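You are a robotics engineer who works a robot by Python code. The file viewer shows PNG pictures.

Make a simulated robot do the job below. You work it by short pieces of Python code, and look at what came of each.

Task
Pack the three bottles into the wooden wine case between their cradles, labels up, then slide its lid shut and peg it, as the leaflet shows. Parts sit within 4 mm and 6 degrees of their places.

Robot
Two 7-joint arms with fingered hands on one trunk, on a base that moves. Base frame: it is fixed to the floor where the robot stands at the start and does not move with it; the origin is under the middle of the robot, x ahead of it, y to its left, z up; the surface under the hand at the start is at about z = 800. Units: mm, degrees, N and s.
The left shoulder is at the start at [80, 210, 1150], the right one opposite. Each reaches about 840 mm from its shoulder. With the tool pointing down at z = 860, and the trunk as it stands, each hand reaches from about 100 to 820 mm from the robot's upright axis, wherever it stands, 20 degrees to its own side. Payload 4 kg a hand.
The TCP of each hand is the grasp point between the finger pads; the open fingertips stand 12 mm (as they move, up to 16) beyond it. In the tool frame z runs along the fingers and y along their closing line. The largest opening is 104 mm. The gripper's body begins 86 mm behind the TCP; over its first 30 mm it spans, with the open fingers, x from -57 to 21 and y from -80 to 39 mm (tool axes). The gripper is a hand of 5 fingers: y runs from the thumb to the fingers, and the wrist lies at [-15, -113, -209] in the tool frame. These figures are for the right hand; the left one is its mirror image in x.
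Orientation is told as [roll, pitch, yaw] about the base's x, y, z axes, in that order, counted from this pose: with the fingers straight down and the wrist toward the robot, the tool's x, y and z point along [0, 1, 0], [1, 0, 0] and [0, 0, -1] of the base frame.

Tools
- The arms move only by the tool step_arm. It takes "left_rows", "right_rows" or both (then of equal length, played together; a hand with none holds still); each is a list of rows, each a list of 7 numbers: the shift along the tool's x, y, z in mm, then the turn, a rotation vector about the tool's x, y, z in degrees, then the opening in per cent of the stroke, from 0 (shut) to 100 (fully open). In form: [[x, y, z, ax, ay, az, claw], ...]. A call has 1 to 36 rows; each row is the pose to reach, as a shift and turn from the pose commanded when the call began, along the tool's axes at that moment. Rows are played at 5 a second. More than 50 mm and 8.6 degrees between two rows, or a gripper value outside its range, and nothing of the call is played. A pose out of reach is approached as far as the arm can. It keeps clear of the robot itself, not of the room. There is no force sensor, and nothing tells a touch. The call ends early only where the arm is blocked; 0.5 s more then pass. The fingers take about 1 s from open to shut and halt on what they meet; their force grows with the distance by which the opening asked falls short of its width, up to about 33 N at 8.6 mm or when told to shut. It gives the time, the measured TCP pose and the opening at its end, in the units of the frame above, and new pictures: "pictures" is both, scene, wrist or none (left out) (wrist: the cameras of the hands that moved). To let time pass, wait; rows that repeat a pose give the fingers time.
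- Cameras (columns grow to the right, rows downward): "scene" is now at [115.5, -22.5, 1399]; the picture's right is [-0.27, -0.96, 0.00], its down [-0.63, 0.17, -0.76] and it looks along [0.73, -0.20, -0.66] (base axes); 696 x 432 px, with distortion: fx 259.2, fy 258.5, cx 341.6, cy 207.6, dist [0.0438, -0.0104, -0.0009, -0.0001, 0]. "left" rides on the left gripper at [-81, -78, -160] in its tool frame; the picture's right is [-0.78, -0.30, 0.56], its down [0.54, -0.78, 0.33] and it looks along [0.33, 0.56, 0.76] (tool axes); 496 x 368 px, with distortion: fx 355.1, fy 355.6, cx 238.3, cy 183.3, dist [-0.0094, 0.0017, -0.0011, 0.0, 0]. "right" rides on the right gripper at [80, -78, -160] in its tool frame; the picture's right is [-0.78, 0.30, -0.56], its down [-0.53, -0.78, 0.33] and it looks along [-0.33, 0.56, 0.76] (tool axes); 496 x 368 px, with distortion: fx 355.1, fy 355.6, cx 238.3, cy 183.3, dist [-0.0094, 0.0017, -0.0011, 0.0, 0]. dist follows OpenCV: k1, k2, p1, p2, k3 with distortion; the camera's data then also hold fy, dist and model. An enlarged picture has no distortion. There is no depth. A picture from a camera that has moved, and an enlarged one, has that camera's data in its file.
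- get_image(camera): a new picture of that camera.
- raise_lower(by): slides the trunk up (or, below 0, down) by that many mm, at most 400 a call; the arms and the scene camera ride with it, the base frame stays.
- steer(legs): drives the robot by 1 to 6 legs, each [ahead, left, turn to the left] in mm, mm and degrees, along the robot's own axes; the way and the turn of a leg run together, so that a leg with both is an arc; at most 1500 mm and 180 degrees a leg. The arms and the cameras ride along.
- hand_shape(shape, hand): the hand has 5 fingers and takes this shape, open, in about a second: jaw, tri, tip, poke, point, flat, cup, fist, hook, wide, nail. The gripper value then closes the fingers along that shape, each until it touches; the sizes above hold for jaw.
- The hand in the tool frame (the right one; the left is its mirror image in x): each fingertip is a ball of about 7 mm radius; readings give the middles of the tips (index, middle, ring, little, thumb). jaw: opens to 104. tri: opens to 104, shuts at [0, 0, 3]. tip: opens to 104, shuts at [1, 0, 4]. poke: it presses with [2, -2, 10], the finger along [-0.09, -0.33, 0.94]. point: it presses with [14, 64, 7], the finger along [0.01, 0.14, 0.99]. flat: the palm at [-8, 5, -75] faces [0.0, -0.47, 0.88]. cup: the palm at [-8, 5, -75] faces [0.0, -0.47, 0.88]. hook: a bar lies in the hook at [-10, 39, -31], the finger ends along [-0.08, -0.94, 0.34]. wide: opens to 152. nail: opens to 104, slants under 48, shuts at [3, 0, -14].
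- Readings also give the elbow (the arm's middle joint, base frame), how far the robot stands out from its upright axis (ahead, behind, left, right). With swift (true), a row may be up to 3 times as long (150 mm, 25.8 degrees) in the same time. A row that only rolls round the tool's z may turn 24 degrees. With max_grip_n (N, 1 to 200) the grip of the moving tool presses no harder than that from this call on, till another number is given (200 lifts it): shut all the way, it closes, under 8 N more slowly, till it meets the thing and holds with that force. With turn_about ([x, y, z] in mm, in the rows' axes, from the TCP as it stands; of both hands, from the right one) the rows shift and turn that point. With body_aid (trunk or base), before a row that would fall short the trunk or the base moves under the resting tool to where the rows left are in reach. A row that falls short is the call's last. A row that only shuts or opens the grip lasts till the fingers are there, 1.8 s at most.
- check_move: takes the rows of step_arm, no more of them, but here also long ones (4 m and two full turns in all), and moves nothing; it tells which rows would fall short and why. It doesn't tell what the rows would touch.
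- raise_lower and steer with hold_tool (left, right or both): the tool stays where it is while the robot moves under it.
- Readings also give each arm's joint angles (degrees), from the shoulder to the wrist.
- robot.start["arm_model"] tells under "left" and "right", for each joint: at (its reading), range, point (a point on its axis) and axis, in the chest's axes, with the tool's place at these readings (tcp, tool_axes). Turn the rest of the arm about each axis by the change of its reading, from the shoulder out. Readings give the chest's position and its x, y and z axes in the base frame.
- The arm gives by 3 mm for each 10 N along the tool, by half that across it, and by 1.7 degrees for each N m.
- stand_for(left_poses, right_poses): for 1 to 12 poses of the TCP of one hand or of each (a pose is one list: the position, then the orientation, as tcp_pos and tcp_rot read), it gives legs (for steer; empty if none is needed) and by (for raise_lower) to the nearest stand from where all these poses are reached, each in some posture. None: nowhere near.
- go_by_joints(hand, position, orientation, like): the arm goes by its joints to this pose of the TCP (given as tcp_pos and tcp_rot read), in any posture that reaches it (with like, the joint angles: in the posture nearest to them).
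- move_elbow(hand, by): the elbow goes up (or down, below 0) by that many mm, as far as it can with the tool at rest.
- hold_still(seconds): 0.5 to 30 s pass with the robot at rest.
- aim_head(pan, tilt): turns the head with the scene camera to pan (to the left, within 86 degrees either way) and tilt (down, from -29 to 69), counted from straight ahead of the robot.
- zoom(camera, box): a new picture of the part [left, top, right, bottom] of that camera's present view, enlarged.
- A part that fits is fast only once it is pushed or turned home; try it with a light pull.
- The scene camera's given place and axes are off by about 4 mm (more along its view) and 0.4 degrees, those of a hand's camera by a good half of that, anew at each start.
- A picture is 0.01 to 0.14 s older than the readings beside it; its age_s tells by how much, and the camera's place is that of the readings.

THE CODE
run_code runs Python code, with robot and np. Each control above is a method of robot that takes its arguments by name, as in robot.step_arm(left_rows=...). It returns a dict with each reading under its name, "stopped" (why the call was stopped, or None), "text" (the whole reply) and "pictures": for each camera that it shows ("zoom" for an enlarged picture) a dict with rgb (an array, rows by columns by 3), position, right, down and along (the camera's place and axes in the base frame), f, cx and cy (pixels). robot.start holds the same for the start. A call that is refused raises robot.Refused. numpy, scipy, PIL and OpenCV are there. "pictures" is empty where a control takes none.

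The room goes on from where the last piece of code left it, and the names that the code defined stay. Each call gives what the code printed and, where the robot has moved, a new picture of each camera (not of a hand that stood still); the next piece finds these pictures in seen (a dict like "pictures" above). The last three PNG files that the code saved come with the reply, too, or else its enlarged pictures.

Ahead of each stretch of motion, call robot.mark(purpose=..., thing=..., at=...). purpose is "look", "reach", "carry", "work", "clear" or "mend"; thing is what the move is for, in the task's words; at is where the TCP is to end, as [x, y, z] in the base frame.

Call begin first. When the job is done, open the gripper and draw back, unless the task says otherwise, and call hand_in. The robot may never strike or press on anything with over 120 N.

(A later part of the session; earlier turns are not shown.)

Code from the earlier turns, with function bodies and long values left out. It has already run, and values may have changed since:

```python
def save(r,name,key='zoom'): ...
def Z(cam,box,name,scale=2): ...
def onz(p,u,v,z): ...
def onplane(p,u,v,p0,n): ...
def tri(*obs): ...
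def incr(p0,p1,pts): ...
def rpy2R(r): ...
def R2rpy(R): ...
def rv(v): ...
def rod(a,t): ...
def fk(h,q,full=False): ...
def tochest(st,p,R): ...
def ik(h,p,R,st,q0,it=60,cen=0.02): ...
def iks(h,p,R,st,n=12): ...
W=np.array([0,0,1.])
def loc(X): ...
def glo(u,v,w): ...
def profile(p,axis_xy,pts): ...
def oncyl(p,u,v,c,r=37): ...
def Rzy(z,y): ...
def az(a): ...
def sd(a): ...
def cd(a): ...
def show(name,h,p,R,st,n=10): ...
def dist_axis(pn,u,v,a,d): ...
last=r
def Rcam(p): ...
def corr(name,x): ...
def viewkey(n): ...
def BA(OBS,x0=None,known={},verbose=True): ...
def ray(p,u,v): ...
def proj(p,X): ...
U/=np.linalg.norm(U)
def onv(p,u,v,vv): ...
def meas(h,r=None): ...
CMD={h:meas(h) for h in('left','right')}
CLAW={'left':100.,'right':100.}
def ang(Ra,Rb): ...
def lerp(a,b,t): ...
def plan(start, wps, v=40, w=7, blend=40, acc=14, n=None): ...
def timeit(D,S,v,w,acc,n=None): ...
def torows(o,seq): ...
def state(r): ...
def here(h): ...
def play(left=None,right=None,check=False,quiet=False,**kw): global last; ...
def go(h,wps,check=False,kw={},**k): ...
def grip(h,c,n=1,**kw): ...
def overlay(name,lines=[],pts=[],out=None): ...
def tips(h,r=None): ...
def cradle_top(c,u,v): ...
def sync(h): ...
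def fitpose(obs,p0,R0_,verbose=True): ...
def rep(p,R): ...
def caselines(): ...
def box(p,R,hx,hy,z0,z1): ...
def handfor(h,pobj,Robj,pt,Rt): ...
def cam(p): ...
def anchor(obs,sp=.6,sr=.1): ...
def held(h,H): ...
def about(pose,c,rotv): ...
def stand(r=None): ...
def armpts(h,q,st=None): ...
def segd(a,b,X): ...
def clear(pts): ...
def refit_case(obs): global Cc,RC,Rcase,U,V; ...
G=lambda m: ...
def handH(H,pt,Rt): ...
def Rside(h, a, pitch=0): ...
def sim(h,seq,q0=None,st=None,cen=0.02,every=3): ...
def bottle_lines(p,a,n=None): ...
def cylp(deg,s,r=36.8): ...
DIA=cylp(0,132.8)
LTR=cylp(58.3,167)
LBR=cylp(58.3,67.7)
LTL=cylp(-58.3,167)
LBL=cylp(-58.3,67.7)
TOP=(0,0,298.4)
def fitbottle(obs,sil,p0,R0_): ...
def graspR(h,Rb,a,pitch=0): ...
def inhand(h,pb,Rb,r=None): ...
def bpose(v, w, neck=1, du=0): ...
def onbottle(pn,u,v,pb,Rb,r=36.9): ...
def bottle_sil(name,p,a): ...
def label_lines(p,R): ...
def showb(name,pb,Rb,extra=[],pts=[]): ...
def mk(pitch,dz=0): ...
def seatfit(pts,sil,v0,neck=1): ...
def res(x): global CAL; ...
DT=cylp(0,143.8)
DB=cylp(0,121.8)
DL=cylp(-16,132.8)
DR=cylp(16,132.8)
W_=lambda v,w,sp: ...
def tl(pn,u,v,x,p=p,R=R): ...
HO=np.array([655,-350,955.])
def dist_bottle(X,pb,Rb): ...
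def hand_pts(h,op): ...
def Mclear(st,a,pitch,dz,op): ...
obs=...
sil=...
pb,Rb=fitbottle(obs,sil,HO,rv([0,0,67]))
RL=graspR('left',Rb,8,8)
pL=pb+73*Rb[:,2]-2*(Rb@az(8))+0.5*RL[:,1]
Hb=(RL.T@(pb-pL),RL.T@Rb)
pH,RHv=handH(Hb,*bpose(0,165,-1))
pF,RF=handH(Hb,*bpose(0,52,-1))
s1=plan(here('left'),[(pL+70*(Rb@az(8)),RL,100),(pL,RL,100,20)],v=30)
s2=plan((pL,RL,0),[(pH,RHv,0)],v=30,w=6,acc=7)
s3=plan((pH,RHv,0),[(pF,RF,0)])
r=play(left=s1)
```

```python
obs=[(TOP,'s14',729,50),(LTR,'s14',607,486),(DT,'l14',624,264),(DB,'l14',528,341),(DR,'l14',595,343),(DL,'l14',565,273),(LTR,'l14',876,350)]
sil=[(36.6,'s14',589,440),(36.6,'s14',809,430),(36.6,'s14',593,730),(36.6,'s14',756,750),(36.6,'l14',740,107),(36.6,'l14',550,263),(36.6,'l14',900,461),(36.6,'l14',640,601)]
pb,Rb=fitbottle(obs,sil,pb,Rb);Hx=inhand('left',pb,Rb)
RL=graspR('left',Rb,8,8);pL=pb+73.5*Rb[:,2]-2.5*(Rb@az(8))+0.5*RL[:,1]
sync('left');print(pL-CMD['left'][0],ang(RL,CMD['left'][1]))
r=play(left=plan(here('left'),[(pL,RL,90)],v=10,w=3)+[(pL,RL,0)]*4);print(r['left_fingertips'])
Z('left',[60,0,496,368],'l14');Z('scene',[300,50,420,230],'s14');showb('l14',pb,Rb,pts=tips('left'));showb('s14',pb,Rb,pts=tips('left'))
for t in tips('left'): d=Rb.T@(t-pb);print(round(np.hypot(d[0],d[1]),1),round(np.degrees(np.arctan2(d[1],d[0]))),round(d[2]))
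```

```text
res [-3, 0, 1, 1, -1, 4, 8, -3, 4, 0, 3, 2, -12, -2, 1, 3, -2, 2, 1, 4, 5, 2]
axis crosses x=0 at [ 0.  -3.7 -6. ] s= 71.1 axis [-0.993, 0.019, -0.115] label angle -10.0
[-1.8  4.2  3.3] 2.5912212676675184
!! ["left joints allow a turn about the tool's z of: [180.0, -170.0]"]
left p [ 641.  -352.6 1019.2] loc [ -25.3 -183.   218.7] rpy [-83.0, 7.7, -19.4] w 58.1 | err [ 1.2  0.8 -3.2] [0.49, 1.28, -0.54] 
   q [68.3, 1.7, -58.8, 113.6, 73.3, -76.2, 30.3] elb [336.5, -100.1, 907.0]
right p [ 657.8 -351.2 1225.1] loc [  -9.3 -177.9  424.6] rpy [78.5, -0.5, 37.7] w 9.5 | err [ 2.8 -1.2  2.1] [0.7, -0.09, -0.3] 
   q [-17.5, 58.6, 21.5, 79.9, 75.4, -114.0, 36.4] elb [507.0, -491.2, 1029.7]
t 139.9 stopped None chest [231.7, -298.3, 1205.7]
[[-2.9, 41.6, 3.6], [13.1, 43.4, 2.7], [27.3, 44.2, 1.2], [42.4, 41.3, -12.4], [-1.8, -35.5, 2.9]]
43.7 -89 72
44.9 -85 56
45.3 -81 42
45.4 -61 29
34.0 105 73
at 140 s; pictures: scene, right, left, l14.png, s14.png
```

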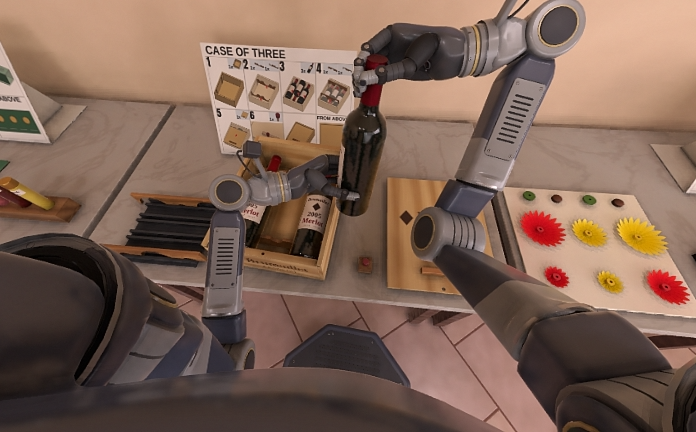

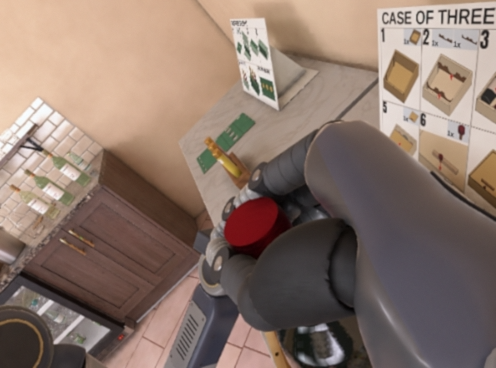

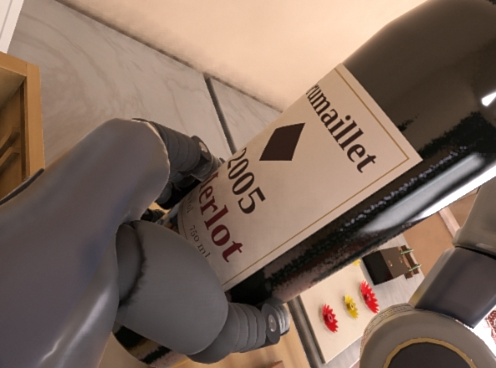

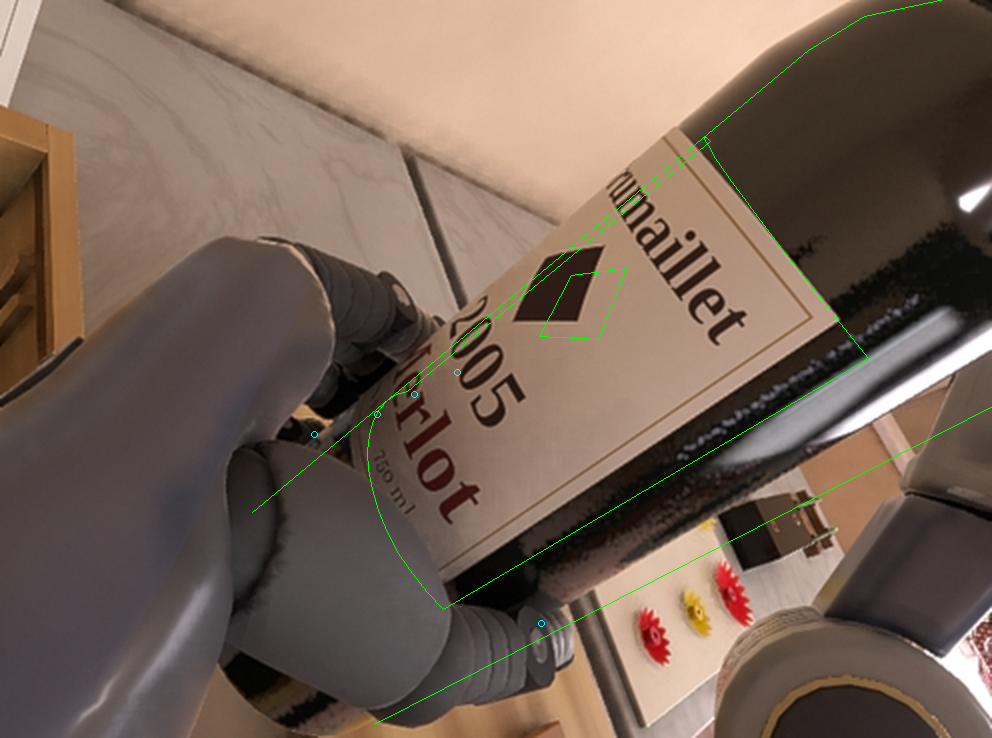

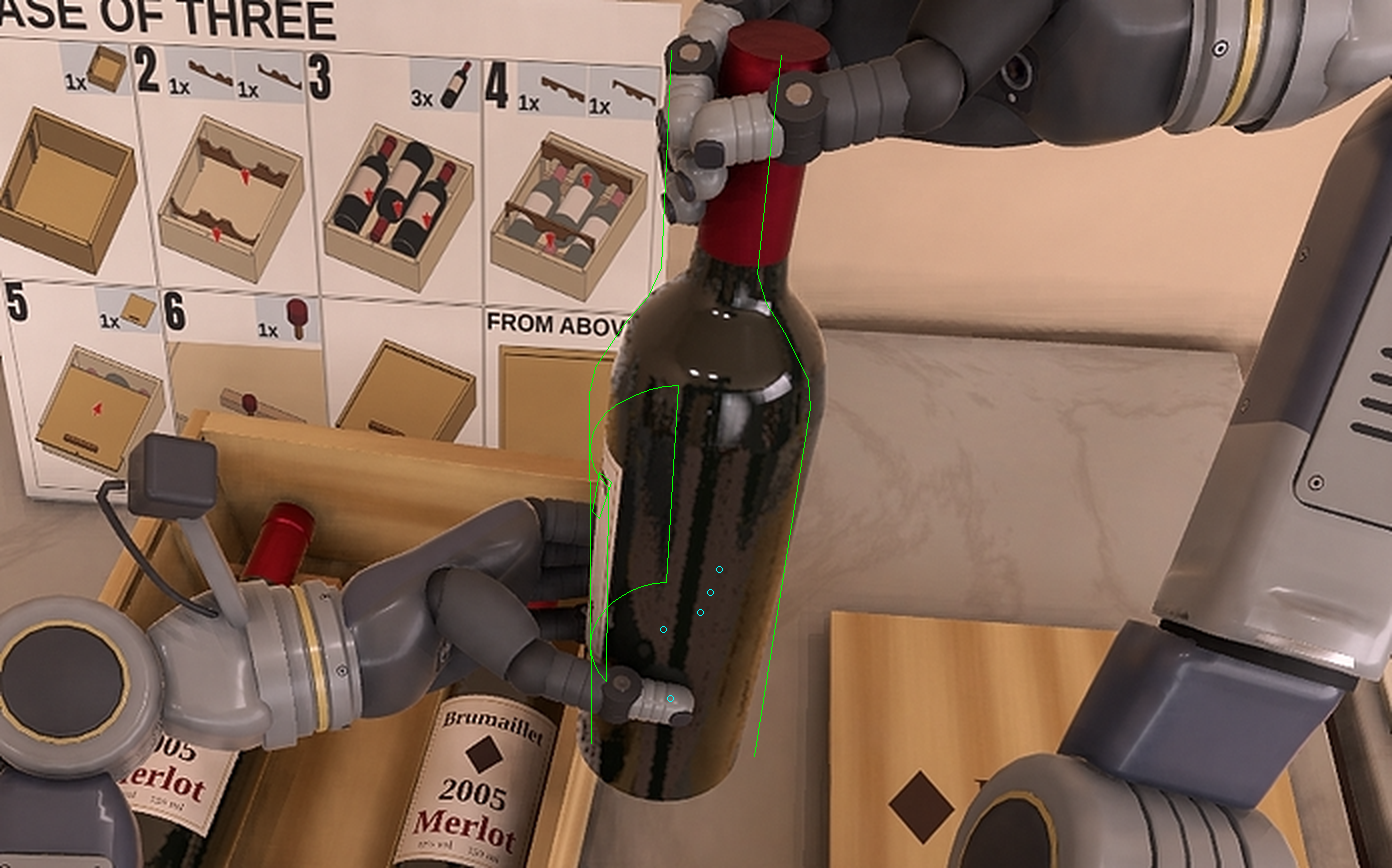

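```python
obs=[(TOP,'s14',778,45),(LTR,'s14',622,467),(DT,'l14',604,245),(DB,'l14',513,321),(DR,'l14',578,322),(DL,'l14',547,254),(LTR,'l14',839,320)]
sil=[(36.6,'s14',607,410),(36.6,'s14',824,410),(36.6,'s14',577,740),(36.6,'s14',740,755),(36.6,'l14',720,93),(36.6,'l14',530,246),(36.6,'l14',900,408),(36.6,'l14',640,565)]
pb,Rb=fitbottle(obs,sil,pb,Rb);Hx=inhand('left',pb,Rb)
for t in tips('left'): d=Rb.T@(t-pb);print(round(np.hypot(d[0],d[1]),1),round(np.degrees(np.arctan2(d[1],d[0]))),round(d[2]))
print(Rb[:,2],last['right_fingertips'])
```

```text
res [-2, 0, 0, 5, -1, 4, 7, -2, 4, -1, 3, 4, -6, -1, 1, 1, -1, 2, -1, 6, 3, 2]
axis crosses x=0 at [ 0.   0.7 -4.1] s= 74.8 axis [-0.995, 0.048, -0.084] label angle -8.8
41.5 -92 79
43.7 -89 63
44.9 -85 49
44.2 -66 35
36.9 110 74
[ 0.2 -0.1  1. ] [[4.7, 8.2, 1.9], [-10.7, 3.9, 0.2], [-26.9, 13.3, -0.8], [-41.9, 20.0, -11.5], [4.8, -2.5, -0.8]]
at 140 s; pictures: none, as the robot has not moved
```

```python
import inspect
print(CMD,CLAW)
print(meas('left'),meas('right'))
print(Hx)
```

```text
{'left': (array([ 639.8, -353.4, 1022.4]), array([[-0.1,  0.9, -0.3],
       [ 0.2, -0.3, -0.9],
       [-1. , -0.1, -0.1]])), 'right': (array([ 655., -350., 1223.]), array([[-0.1,  0.8, -0.6],
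       [ 0.2,  0.6,  0.8],
       [ 1. ,  0. , -0.2]]))} {'left': 0, 'right': np.float64(0.0)}
(array([ 641. , -352.6, 1019.2]), array([[-0.1,  0.9, -0.3],
       [ 0.2, -0.3, -0.9],
       [-1. , -0.1, -0.1]])) (array([ 657.8, -351.2, 1225.1]), array([[-0.1,  0.8, -0.6],
       [ 0.2,  0.6,  0.8],
       [ 1. ,  0. , -0.2]]))
(array([74.5, -2.9,  2.2]), array([[ 0.1, -0. , -1. ],
       [ 0.2, -1. ,  0. ],
       [-1. , -0.2, -0.1]]))
at 140 s; pictures: none, as the robot has not moved
```

```python
np.set_printoptions(precision=2,suppress=True)
print(last['text'])
Z('scene',[0,0,696,432],'s_all');Z('left',[0,0,496,368],'l_all');Z('right',[0,0,496,368],'r_all')
print(pb,Rb)
```

```text
time: 139.9
left_tcp_pos: [641.0, -352.6, 1019.2]
left_tcp_rot: [-83.0, 7.7, -19.4]
left_width: 58.1
left_shape: jaw
left_fingertips: [[-2.9, 41.6, 3.6], [13.1, 43.4, 2.7], [27.3, 44.2, 1.2], [42.4, 41.3, -12.4], [-1.8, -35.5, 2.9]]
left_joint angles: [68.3, 1.7, -58.8, 113.6, 73.3, -76.2, 30.3]
left_elbow: [336.5, -100.1, 907.0]
right_tcp_pos: [657.8, -351.2, 1225.1]
right_tcp_rot: [78.5, -0.5, 37.7]
right_width: 9.5
right_shape: jaw
right_fingertips: [[4.7, 8.2, 1.9], [-10.7, 3.9, 0.2], [-26.9, 13.3, -0.8], [-41.9, 20.0, -11.5], [4.8, -2.5, -0.8]]
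right_joint angles: [-17.5, 58.6, 21.5, 79.9, 75.4, -114.0, 36.4]
right_elbow: [507.0, -491.2, 1029.7]
left joints allow a turn about the tool's z of: [180.0, -170.0]
trunk travel left (down, up): [-579.0, 261.0]
robot x, y, heading: [228.9, -295.6, -12.5]
stands out: [571.0, 270.0, 311.0, 290.0]
chest position: [231.7, -298.3, 1205.7]
chest axes: [[0.977, -0.213, -0.0034], [0.213, 0.9771, -0.0005], [0.0034, -0.0003, 1.0]]
head pan, tilt: [10.0, 57.9]
[ 631.19 -341.88  946.06] [[ 0.47 -0.87  0.16]
 [ 0.88  0.46 -0.1 ]
 [ 0.01  0.18  0.98]]
at 140 s; pictures: s_all.png, l_all.png, r_all.png
```

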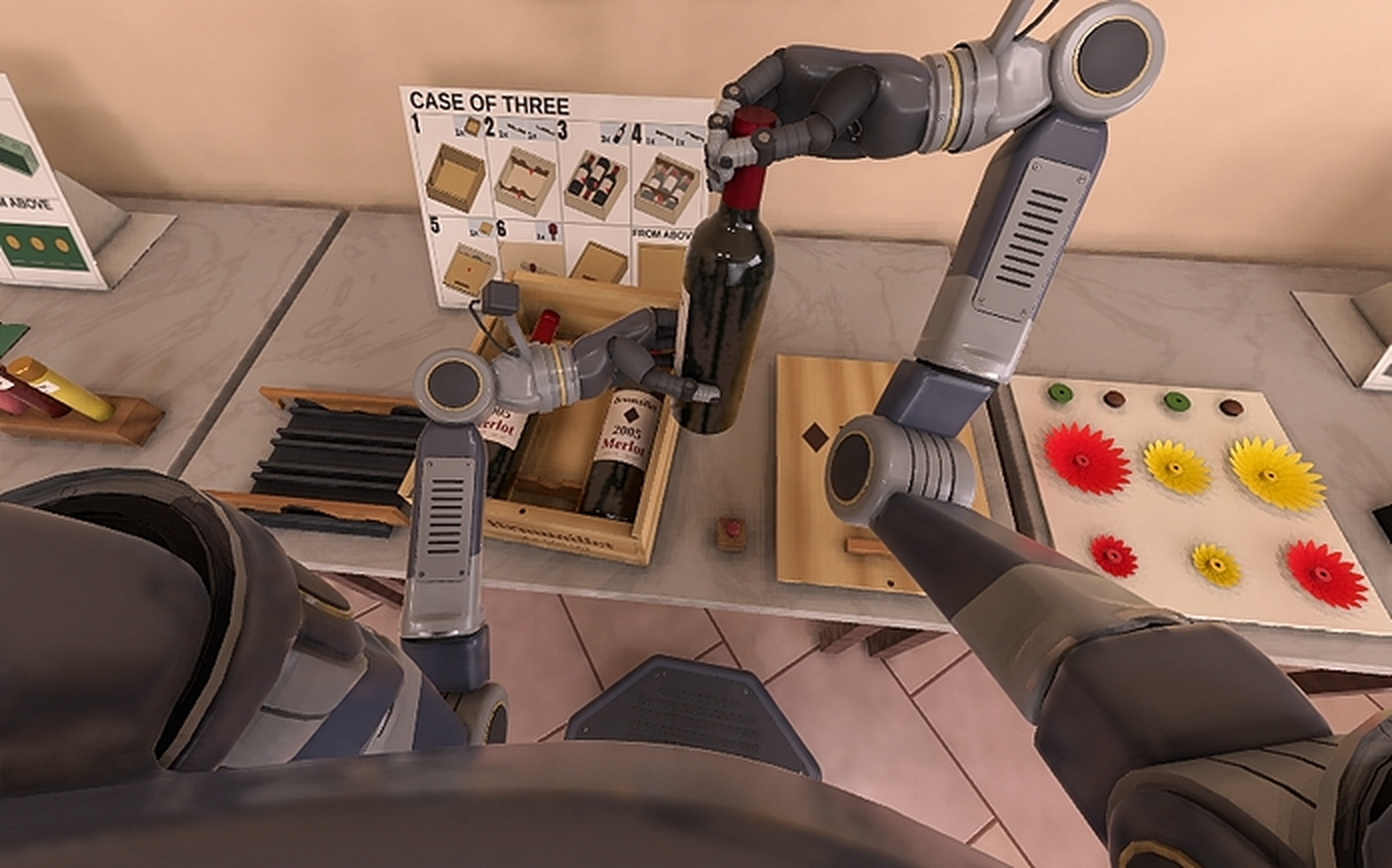

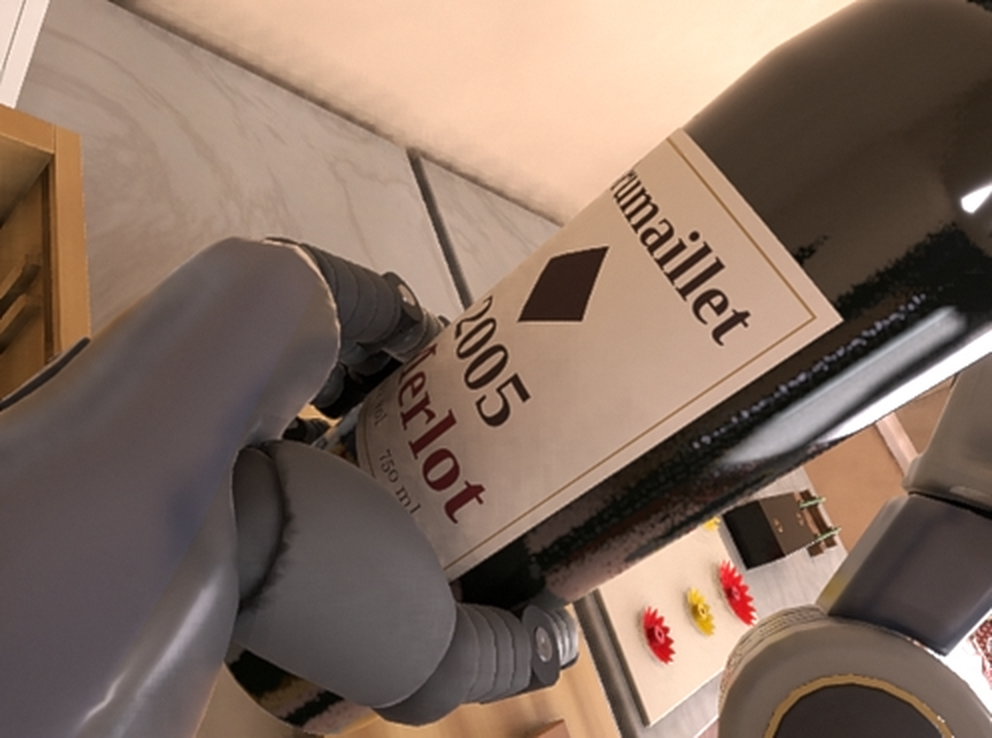

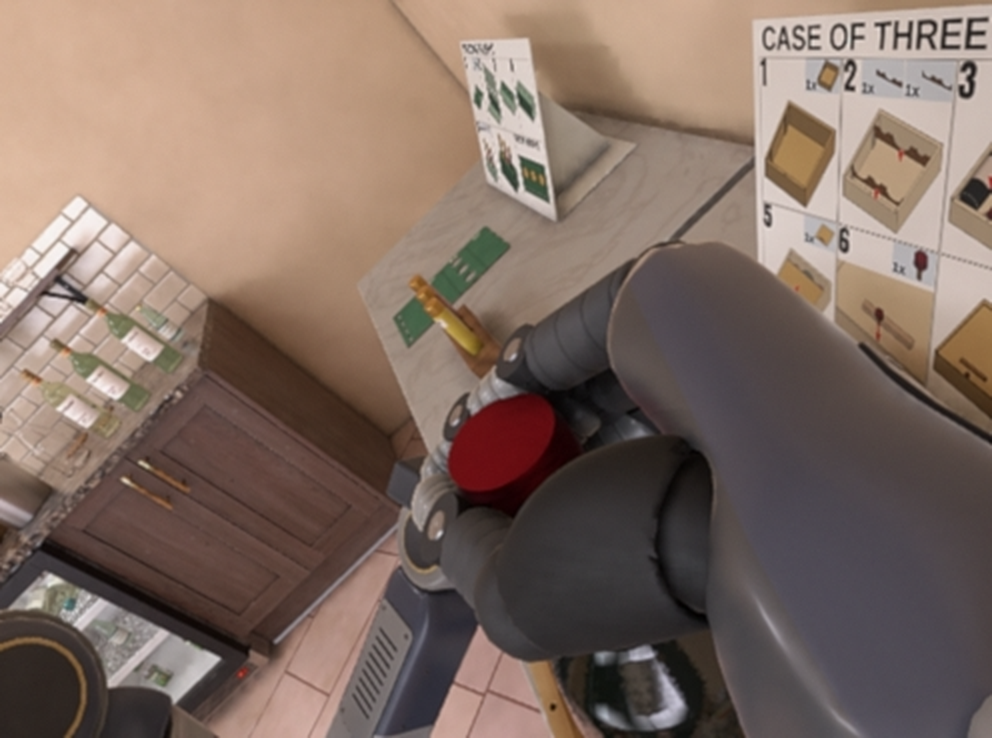

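```python
p,R=CMD['right']
dz=R[:,2].copy();dz[2]=0;dz/=np.linalg.norm(dz)
seq=[(p,R,40),(p,R,70),(p,R,85)]+plan((p,R,85),[(p-dz*115+np.array([0,0,5]),R,85)],v=30)
sim('right',seq,every=2)
play(right=seq,check=True);
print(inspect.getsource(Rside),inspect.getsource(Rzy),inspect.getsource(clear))
```

```text
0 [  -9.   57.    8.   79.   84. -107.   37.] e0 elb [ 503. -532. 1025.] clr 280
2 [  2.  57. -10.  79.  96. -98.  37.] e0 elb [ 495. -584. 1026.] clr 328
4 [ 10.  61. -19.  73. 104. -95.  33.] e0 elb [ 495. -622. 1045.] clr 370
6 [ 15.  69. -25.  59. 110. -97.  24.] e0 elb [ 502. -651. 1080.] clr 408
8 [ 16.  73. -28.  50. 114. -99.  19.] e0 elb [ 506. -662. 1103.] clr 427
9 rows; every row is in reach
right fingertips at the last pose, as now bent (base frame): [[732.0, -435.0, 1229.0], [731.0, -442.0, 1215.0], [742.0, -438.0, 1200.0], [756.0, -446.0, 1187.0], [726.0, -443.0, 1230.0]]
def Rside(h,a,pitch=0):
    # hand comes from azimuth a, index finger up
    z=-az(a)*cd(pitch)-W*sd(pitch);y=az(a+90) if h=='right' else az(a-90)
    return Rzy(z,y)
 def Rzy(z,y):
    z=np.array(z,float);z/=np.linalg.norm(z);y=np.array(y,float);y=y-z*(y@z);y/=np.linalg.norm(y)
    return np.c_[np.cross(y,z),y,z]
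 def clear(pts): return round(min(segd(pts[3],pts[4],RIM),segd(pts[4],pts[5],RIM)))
at 140 s; pictures: scene
```

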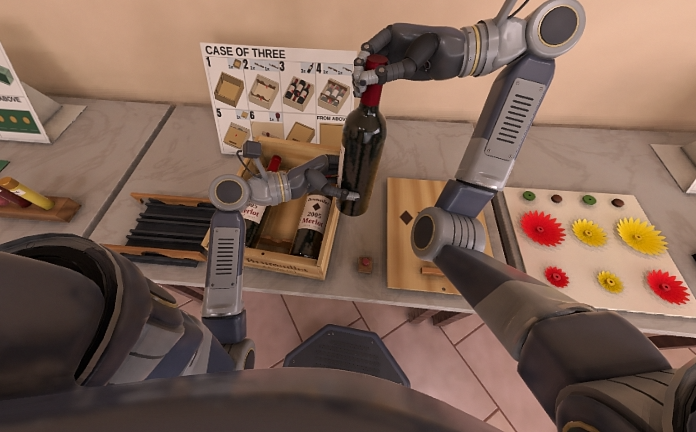

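```python
pe=p-dz*105+np.array([0,0,5])
robot.mark(purpose='clear',thing='third bottle',at=pe.tolist())
seq=[(p,R,30),(p,R,55),(p,R,75),(p,R,85)]+plan((p,R,85),[(pe,R,85)],v=30)
play(right=seq);
Z('left',[0,0,496,368],'l1');Z('scene',[290,30,450,230],'s1')
pb1,Rb1=held('left',Hx)
showb('l1',pb1,Rb1);showb('s1',pb1,Rb1)
```

```text
!! ["right joints allow a turn about the tool's z of: [70.0, -60.0]"]
left p [ 640.5 -353.  1020.7] loc [ -25.74 -183.48  220.2 ] rpy [-83.7, 6.8, -19.3] w 53.0 | err [ 0.71  0.4  -1.69] [-0.46, 0.66, -0.36] 
   q [68.8, 0.4, -58.4, 113.3, 74.0, -76.3, 28.6] elb [333.4, -109.0, 905.9]
right p [ 721.8 -434.2 1224.9] loc [  71.64 -244.47  424.4 ] rpy [78.1, -0.1, 37.8] w 89.3 | err [ 2.16 -1.46 -3.1 ] [0.14, -0.02, -0.2] 
   q [5.0, 68.6, -1.5, 54.0, 92.1, -108.5, 23.8] elb [520.9, -601.8, 1076.1]
t 144.3 stopped None chest [234.0, -299.6, 1204.3]
at 144 s; pictures: scene, right, left, l1.png, s1.png
```

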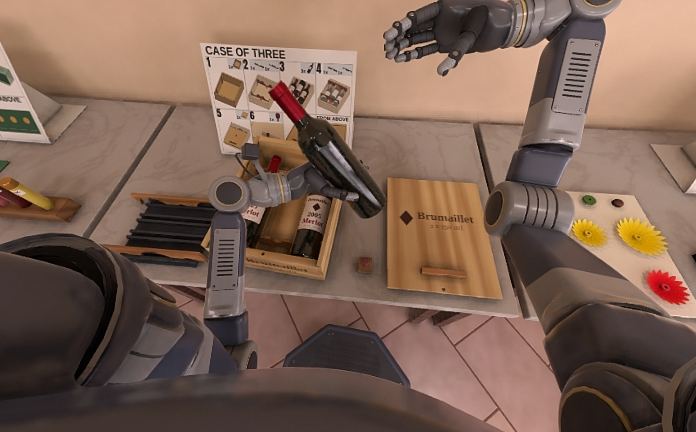

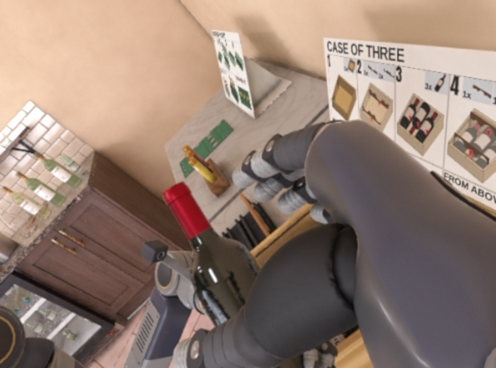

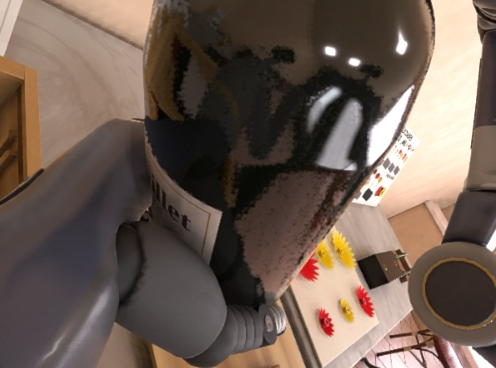

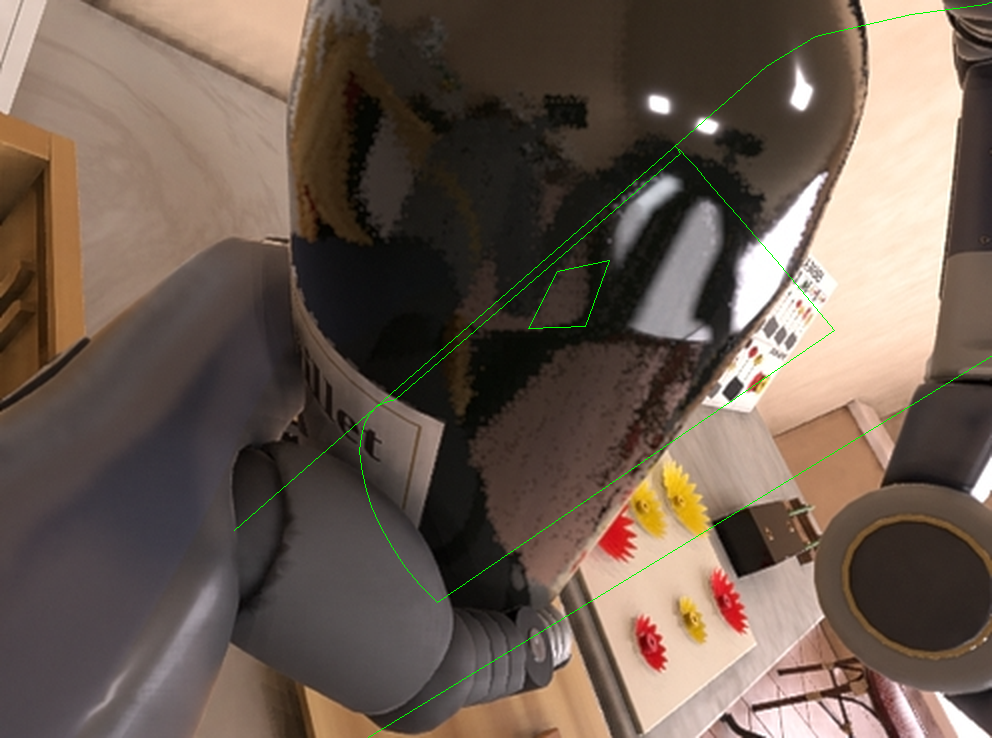

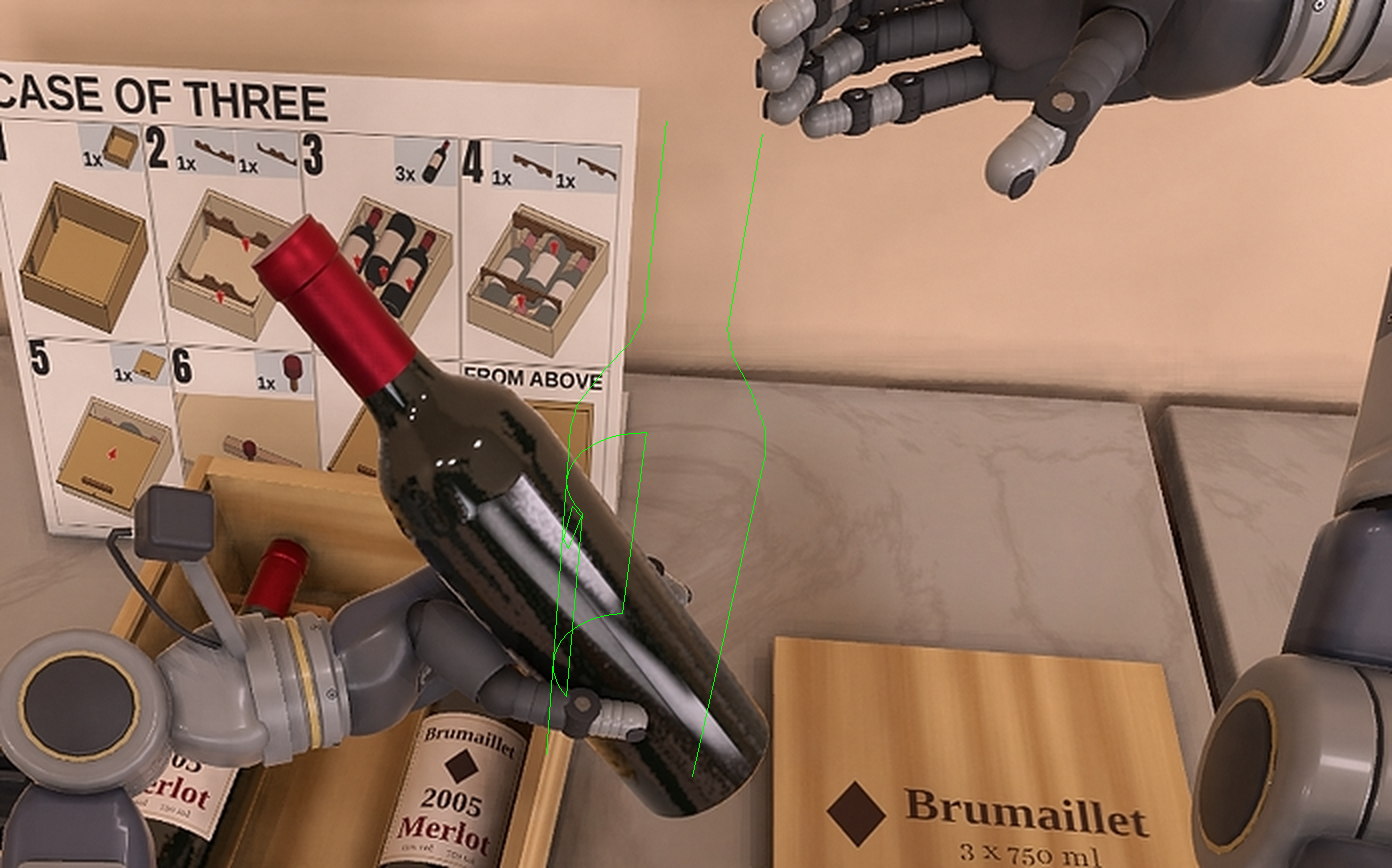

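```python
print(last['left_fingertips'],last['left_width'])
for k,v in list(globals().items()):
    if isinstance(v,tuple) and len(v)==2 and isinstance(v[0],np.ndarray) and getattr(v[1],'shape',None)==(3,3):
        if np.linalg.norm(v[0])<400:
            a=v[1][:,2]
            if abs(a[0])>.3:
                t=-v[0][0]/a[0];print(k,'cross',v[0]+t*a,'s',round(t,1),'axis',a,'lab',round(np.degrees(np.arctan2(-v[1][1,0],-v[1][2,0])),1))
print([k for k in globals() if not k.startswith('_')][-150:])
print(DT,DB,DL,DR,DIA,LTL,LTR,LBL,LBR,TOP)
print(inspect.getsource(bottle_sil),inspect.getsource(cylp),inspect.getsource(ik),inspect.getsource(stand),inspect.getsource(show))
Z('right',[130,160,330,340],'r1');
```

```text
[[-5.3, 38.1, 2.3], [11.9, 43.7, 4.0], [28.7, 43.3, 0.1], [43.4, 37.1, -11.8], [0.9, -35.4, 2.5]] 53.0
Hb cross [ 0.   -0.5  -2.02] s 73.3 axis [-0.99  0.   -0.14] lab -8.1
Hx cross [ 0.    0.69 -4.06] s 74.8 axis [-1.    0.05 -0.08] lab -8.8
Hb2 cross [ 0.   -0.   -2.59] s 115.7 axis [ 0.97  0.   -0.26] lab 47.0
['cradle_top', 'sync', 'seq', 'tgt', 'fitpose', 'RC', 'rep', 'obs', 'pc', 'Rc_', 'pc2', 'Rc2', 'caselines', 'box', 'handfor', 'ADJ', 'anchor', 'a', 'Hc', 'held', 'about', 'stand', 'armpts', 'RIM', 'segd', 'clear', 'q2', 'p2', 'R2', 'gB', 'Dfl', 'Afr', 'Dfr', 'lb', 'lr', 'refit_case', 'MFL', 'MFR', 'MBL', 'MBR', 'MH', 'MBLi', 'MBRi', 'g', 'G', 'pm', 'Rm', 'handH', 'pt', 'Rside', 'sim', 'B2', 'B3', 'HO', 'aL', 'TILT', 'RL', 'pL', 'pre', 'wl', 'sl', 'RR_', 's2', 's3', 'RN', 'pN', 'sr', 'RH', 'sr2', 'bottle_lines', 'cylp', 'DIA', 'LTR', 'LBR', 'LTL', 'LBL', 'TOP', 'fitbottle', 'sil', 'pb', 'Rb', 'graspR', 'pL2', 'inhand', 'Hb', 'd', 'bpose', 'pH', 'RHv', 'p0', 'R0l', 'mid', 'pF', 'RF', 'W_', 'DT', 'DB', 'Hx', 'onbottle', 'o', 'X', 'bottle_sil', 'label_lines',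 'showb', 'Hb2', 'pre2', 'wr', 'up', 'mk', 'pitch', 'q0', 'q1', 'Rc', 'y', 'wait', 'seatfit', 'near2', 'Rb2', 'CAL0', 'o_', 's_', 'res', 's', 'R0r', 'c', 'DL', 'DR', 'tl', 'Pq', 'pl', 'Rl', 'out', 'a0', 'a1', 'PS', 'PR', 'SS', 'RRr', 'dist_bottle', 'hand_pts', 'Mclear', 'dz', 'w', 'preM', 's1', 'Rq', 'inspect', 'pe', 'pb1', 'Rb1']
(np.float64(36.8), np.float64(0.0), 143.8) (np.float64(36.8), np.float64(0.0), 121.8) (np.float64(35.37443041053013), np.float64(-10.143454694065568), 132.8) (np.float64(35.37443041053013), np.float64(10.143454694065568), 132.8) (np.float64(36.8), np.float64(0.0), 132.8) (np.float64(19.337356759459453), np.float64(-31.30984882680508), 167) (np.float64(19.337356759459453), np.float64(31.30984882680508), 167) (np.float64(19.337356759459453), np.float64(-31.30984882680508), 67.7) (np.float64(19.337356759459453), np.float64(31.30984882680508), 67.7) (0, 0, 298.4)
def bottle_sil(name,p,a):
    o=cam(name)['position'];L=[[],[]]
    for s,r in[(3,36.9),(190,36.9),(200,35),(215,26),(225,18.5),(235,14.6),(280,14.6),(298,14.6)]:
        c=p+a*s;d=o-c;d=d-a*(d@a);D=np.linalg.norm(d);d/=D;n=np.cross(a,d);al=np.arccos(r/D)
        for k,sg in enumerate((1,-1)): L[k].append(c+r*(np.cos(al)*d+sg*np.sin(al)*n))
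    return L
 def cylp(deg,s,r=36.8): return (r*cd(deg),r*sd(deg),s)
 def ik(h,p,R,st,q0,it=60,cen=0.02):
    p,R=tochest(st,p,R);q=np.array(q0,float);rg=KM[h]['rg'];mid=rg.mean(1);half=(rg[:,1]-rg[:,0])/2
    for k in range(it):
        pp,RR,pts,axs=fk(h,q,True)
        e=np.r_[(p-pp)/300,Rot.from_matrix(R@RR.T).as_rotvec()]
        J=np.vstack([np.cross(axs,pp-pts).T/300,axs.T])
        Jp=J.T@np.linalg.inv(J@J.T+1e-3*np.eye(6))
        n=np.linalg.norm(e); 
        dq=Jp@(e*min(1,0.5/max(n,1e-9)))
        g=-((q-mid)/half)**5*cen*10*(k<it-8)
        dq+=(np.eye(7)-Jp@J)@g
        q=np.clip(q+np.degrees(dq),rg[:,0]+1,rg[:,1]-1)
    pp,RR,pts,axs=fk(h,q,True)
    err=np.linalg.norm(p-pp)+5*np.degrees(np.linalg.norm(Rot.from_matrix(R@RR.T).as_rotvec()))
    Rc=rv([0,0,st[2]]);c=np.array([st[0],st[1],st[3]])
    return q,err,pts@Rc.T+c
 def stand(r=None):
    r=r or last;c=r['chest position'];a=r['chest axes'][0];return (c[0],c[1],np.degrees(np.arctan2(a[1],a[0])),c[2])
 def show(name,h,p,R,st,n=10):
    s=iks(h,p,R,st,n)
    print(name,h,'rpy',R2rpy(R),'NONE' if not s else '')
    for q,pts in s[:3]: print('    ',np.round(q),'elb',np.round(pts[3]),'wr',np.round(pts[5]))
at 144 s; pictures: r1.png
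```

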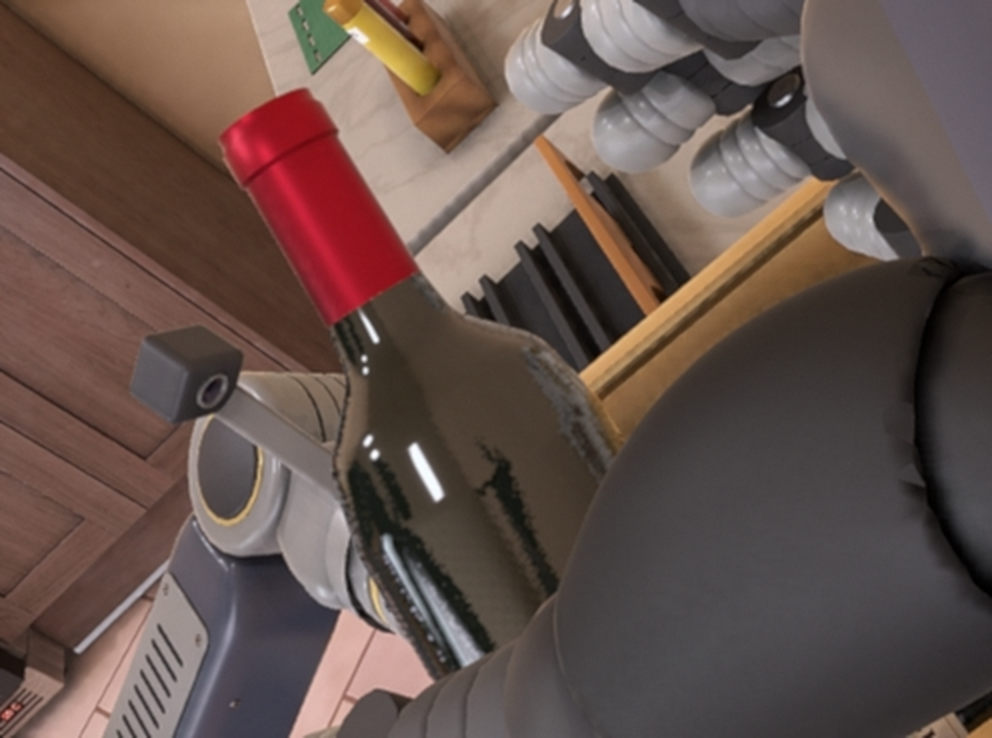

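```python
pl_,Rl_=meas('left')
g0=about((pb1,Rb1),pl_,Rl_[:,1]*-35)
if (Rl_.T@g0[1][:,2])[2]>0: g0=about((pb1,Rb1),pl_,Rl_[:,1]*35)
obs=[(TOP,'s1',281,240),(TOP,'r1',264,114),(LTR,'l1',444,423)]
sil=[(36.8,'s1',412,537),(36.8,'s1',636,797),(36.8,'s1',570,459),(36.8,'s1',640,553),(36.8,'s1',760,710),(14.6,'s1',280,306),(14.6,'s1',362,399),(14.6,'s1',341,254),(14.6,'s1',415,352),
(36.8,'l1',700,405),(36.8,'l1',600,545),(14.6,'r1',249,190),(14.6,'r1',328,322),(14.6,'r1',340,138),(14.6,'r1',415,268),(36.8,'r1',385,582),(36.8,'r1',435,675)]
pb,Rb=fitbottle(obs,sil,*g0);print(pb,Rb)
Hb=inhand('left',pb,Rb)
for n in['s1','l1','r1']: showb(n,pb,Rb,[[pb+Rb@cylp(a,0) for a in range(0,361,10)]],tips('left'))
for t in tips('left'):
    X=Rb.T@(t-pb);print('tip ang',round(np.degrees(np.arctan2(X[1],X[0])),1),'r',round(np.hypot(*X[:2]),1),'s',round(X[2],1))
```

```text
res [-3, 1, 6, 8, 1, -4, -8, -2, -2, -2, 1, 0, -3, 0, -3, 2, 2, -2, -4, -1, -2, -10, -8]
[ 622.33 -386.72  955.12] [[ 0.26 -0.92  0.29]
 [ 0.73  0.38  0.56]
 [-0.63  0.07  0.78]]
axis crosses x=0 at [  0.     1.39 -16.35] s= 86.6 axis [-0.708, -0.005, -0.706] label angle -6.3
tip ang -110.3 r 40.4 s 77.0
tip ang -93.6 r 42.6 s 63.6
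tip ang -73.8 r 42.6 s 54.5
tip ang -47.8 r 44.9 s 52.5
tip ang 113.5 r 39.0 s 72.8
at 144 s; pictures: s1.png, l1.png, r1.png
```

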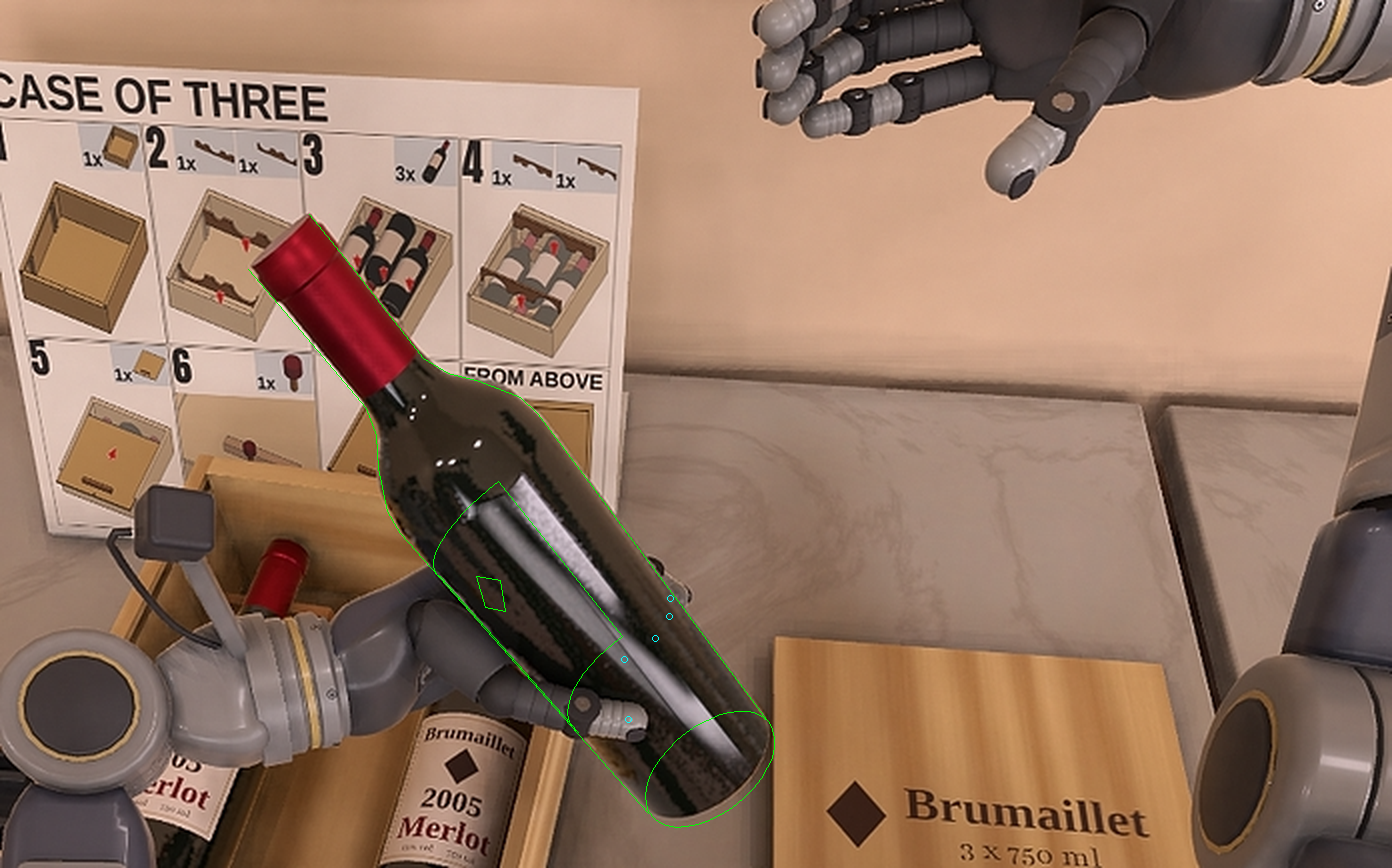

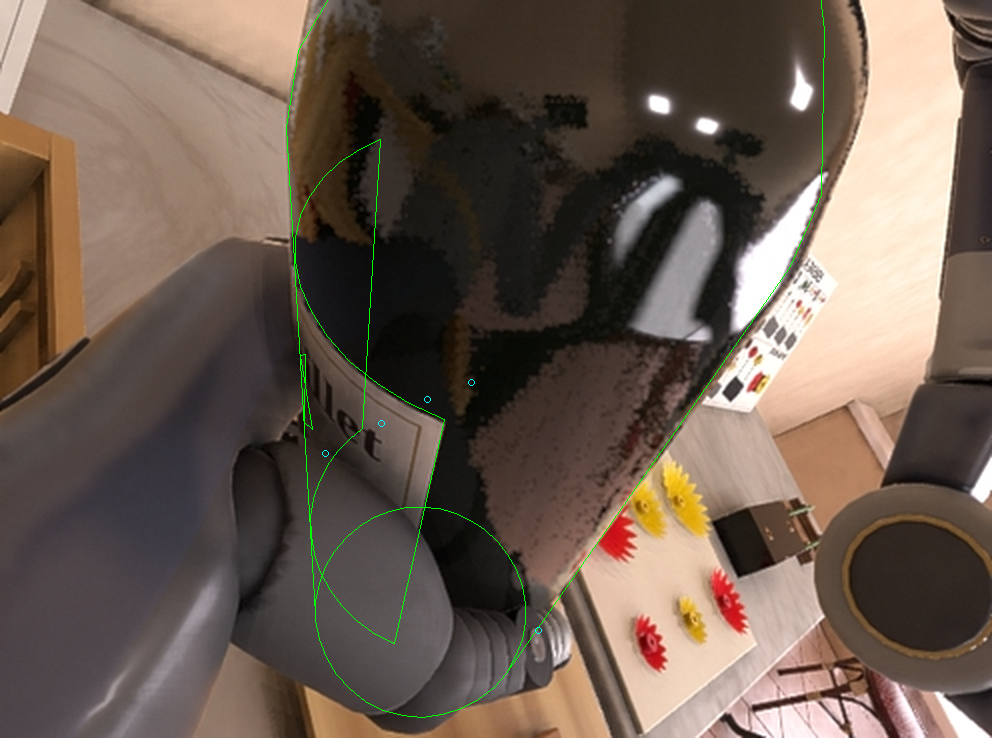

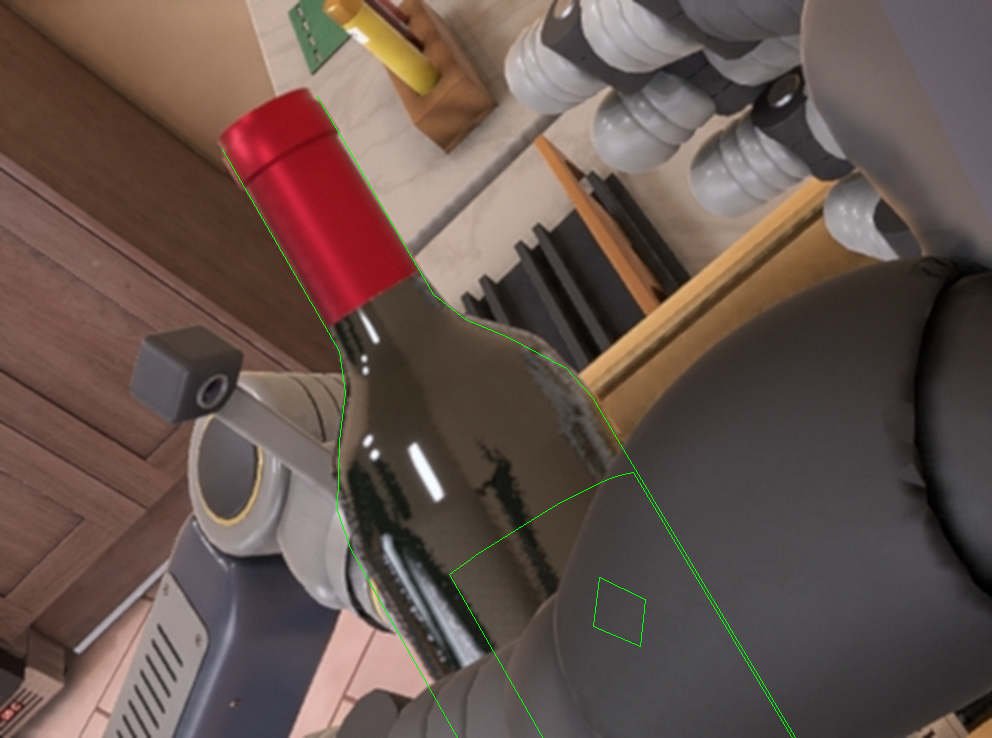

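```python
def btilt(th,ut=151.5,lift=0):
    # middle bottle, neck raised by th, base end resting on the far cradle's far edge (or floor)
    ub=ut-36.7*sd(th);uc,wc=107.7+36.7*sd(th),15.3+36.7*cd(th)
    wb=max(wc-(ub-uc)*sd(th)/cd(th),8+36.7*cd(th))
    ax=-U*cd(th)+W*sd(th);lab=W*cd(th)+U*sd(th)
    return glo(ub,0,wb+lift),np.c_[lab,np.cross(ax,lab),ax]
def Mcl(th,st,pitch,dz,op,a=0):
    pb,Rb=btilt(th);R=Rb@Rside('left',a,pitch);p=pb+st*Rb[:,2]-dz*(Rb@az(a));o=[]
    for X,r in hand_pts('left',op):
        X=X@R.T+p
        o.append(round(min((dist_bottle(X,*bpose(v,52))-r).min() for v in(80,-80))))
    return o
for th in(20,23,26):
    print(th,loc(btilt(th)[0]))
    for st_ in(118,124):
        for pit in(8,16):
            print('  s',st_,'pitch',pit,[Mcl(th,st_,pit,dz,op) for dz,op in((1,2),(1,8),(5,8))])
pt,Rt=btilt(24)
show('L',"left",pt+120*Rt[:,2],Rt@Rside('left',0,10),stand())
show('R',"right",pt+277*Rt[:,2],Rt@Rside('right',0,0),stand())
pt,Rt=bpose(0,52,-1)
show('Rf',"right",pt+277*Rt[:,2],Rt@Rside('right',0,0),stand())
```

```text
20 [138.95  -0.    42.98]
  s 118 pitch 8 [[4, 2, 4, 15, 4], [-1, -3, -1, 12, -1], [-3, -5, -3, 9, -3]]
  s 118 pitch 16 [[3, 3, 6, 18, 4], [-1, -2, 1, 15, -1], [-4, -4, -1, 12, -4]]
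  s 124 pitch 8 [[5, 3, 4, 14, 5], [1, -2, -1, 10, 0], [-2, -4, -3, 7, -2]]
  s 124 pitch 16 [[5, 4, 6, 18, 5], [0, -1, 2, 14, 0], [-2, -3, -1, 11, -2]]
23 [137.16   0.    42.66]
  s 118 pitch 8 [[8, 5, 6, 17, 7], [3, 0, 1, 14, 3], [1, -2, -1, 11, 0]]
  s 118 pitch 16 [[7, 6, 9, 21, 7], [2, 1, 4, 17, 2], [0, -1, 1, 14, 0]]
  s 124 pitch 8 [[9, 6, 6, 16, 9], [5, 2, 2, 12, 4], [2, -1, -1, 9, 2]]
  s 124 pitch 16 [[8, 7, 9, 20, 8], [4, 3, 5, 17, 4], [2, 0, 2, 13, 2]]
26 [135.41  -0.    42.62]
  s 118 pitch 8 [[12, 8, 9, 20, 11], [8, 4, 4, 16, 7], [5, 1, 2, 13, 4]]
  s 118 pitch 16 [[11, 9, 11, 24, 11], [7, 5, 7, 20, 7], [4, 2, 4, 17, 4]]
  s 124 pitch 8 [[14, 10, 9, 19, 13], [10, 6, 5, 15, 9], [7, 3, 2, 12, 6]]
  s 124 pitch 16 [[13, 11, 12, 23, 13], [9, 7, 8, 20, 9], [6, 4, 5, 17, 6]]
L left rpy [ -14.     0.  -102.9] 
     [ 49.  68. -82.  66. 106. -90. -70.] elb [ 567.   69. 1091.] wr [ 822.  -90. 1091.]
     [ 49.  79. -98.  66. -57.  80. 105.] elb [ 581.   80. 1151.] wr [ 822.  -90. 1091.]
     [ -16.   89.  114.   66.  -84. -104. -135.] elb [ 610. -269. 1207.] wr [ 822.  -90. 1091.]
R right rpy [24.   0.  77.1] 
     [-11.  64. -65.  70.  88. -72. -11.] elb [ 531. -546. 1067.] wr [ 664. -287. 1141.]
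     [-75.  96. 114.  70. 116.  88.  99.] elb [ 385. -249. 1246.] wr [ 664. -287. 1141.]
     [ -50.   47.   12.   70.   34. -103.  -28.] elb [ 428. -392.  988.] wr [ 664. -287. 1141.]
Rf right rpy [ 0.   0.  77.1] 
     [ -9.  52. -76.  83.  53. -60.  -5.] elb [ 496. -553. 1015.] wr [ 571. -265. 1062.]
     [-90.  89. 120.  83. 129.  62.  77.] elb [ 313. -225. 1210.] wr [ 571. -265. 1062.]
     [ -27.   34.  -38.   83. -145.   75.  158.] elb [ 416. -495.  946.] wr [ 571. -265. 1062.]
at 144 s; pictures: none, as the robot has not moved
```

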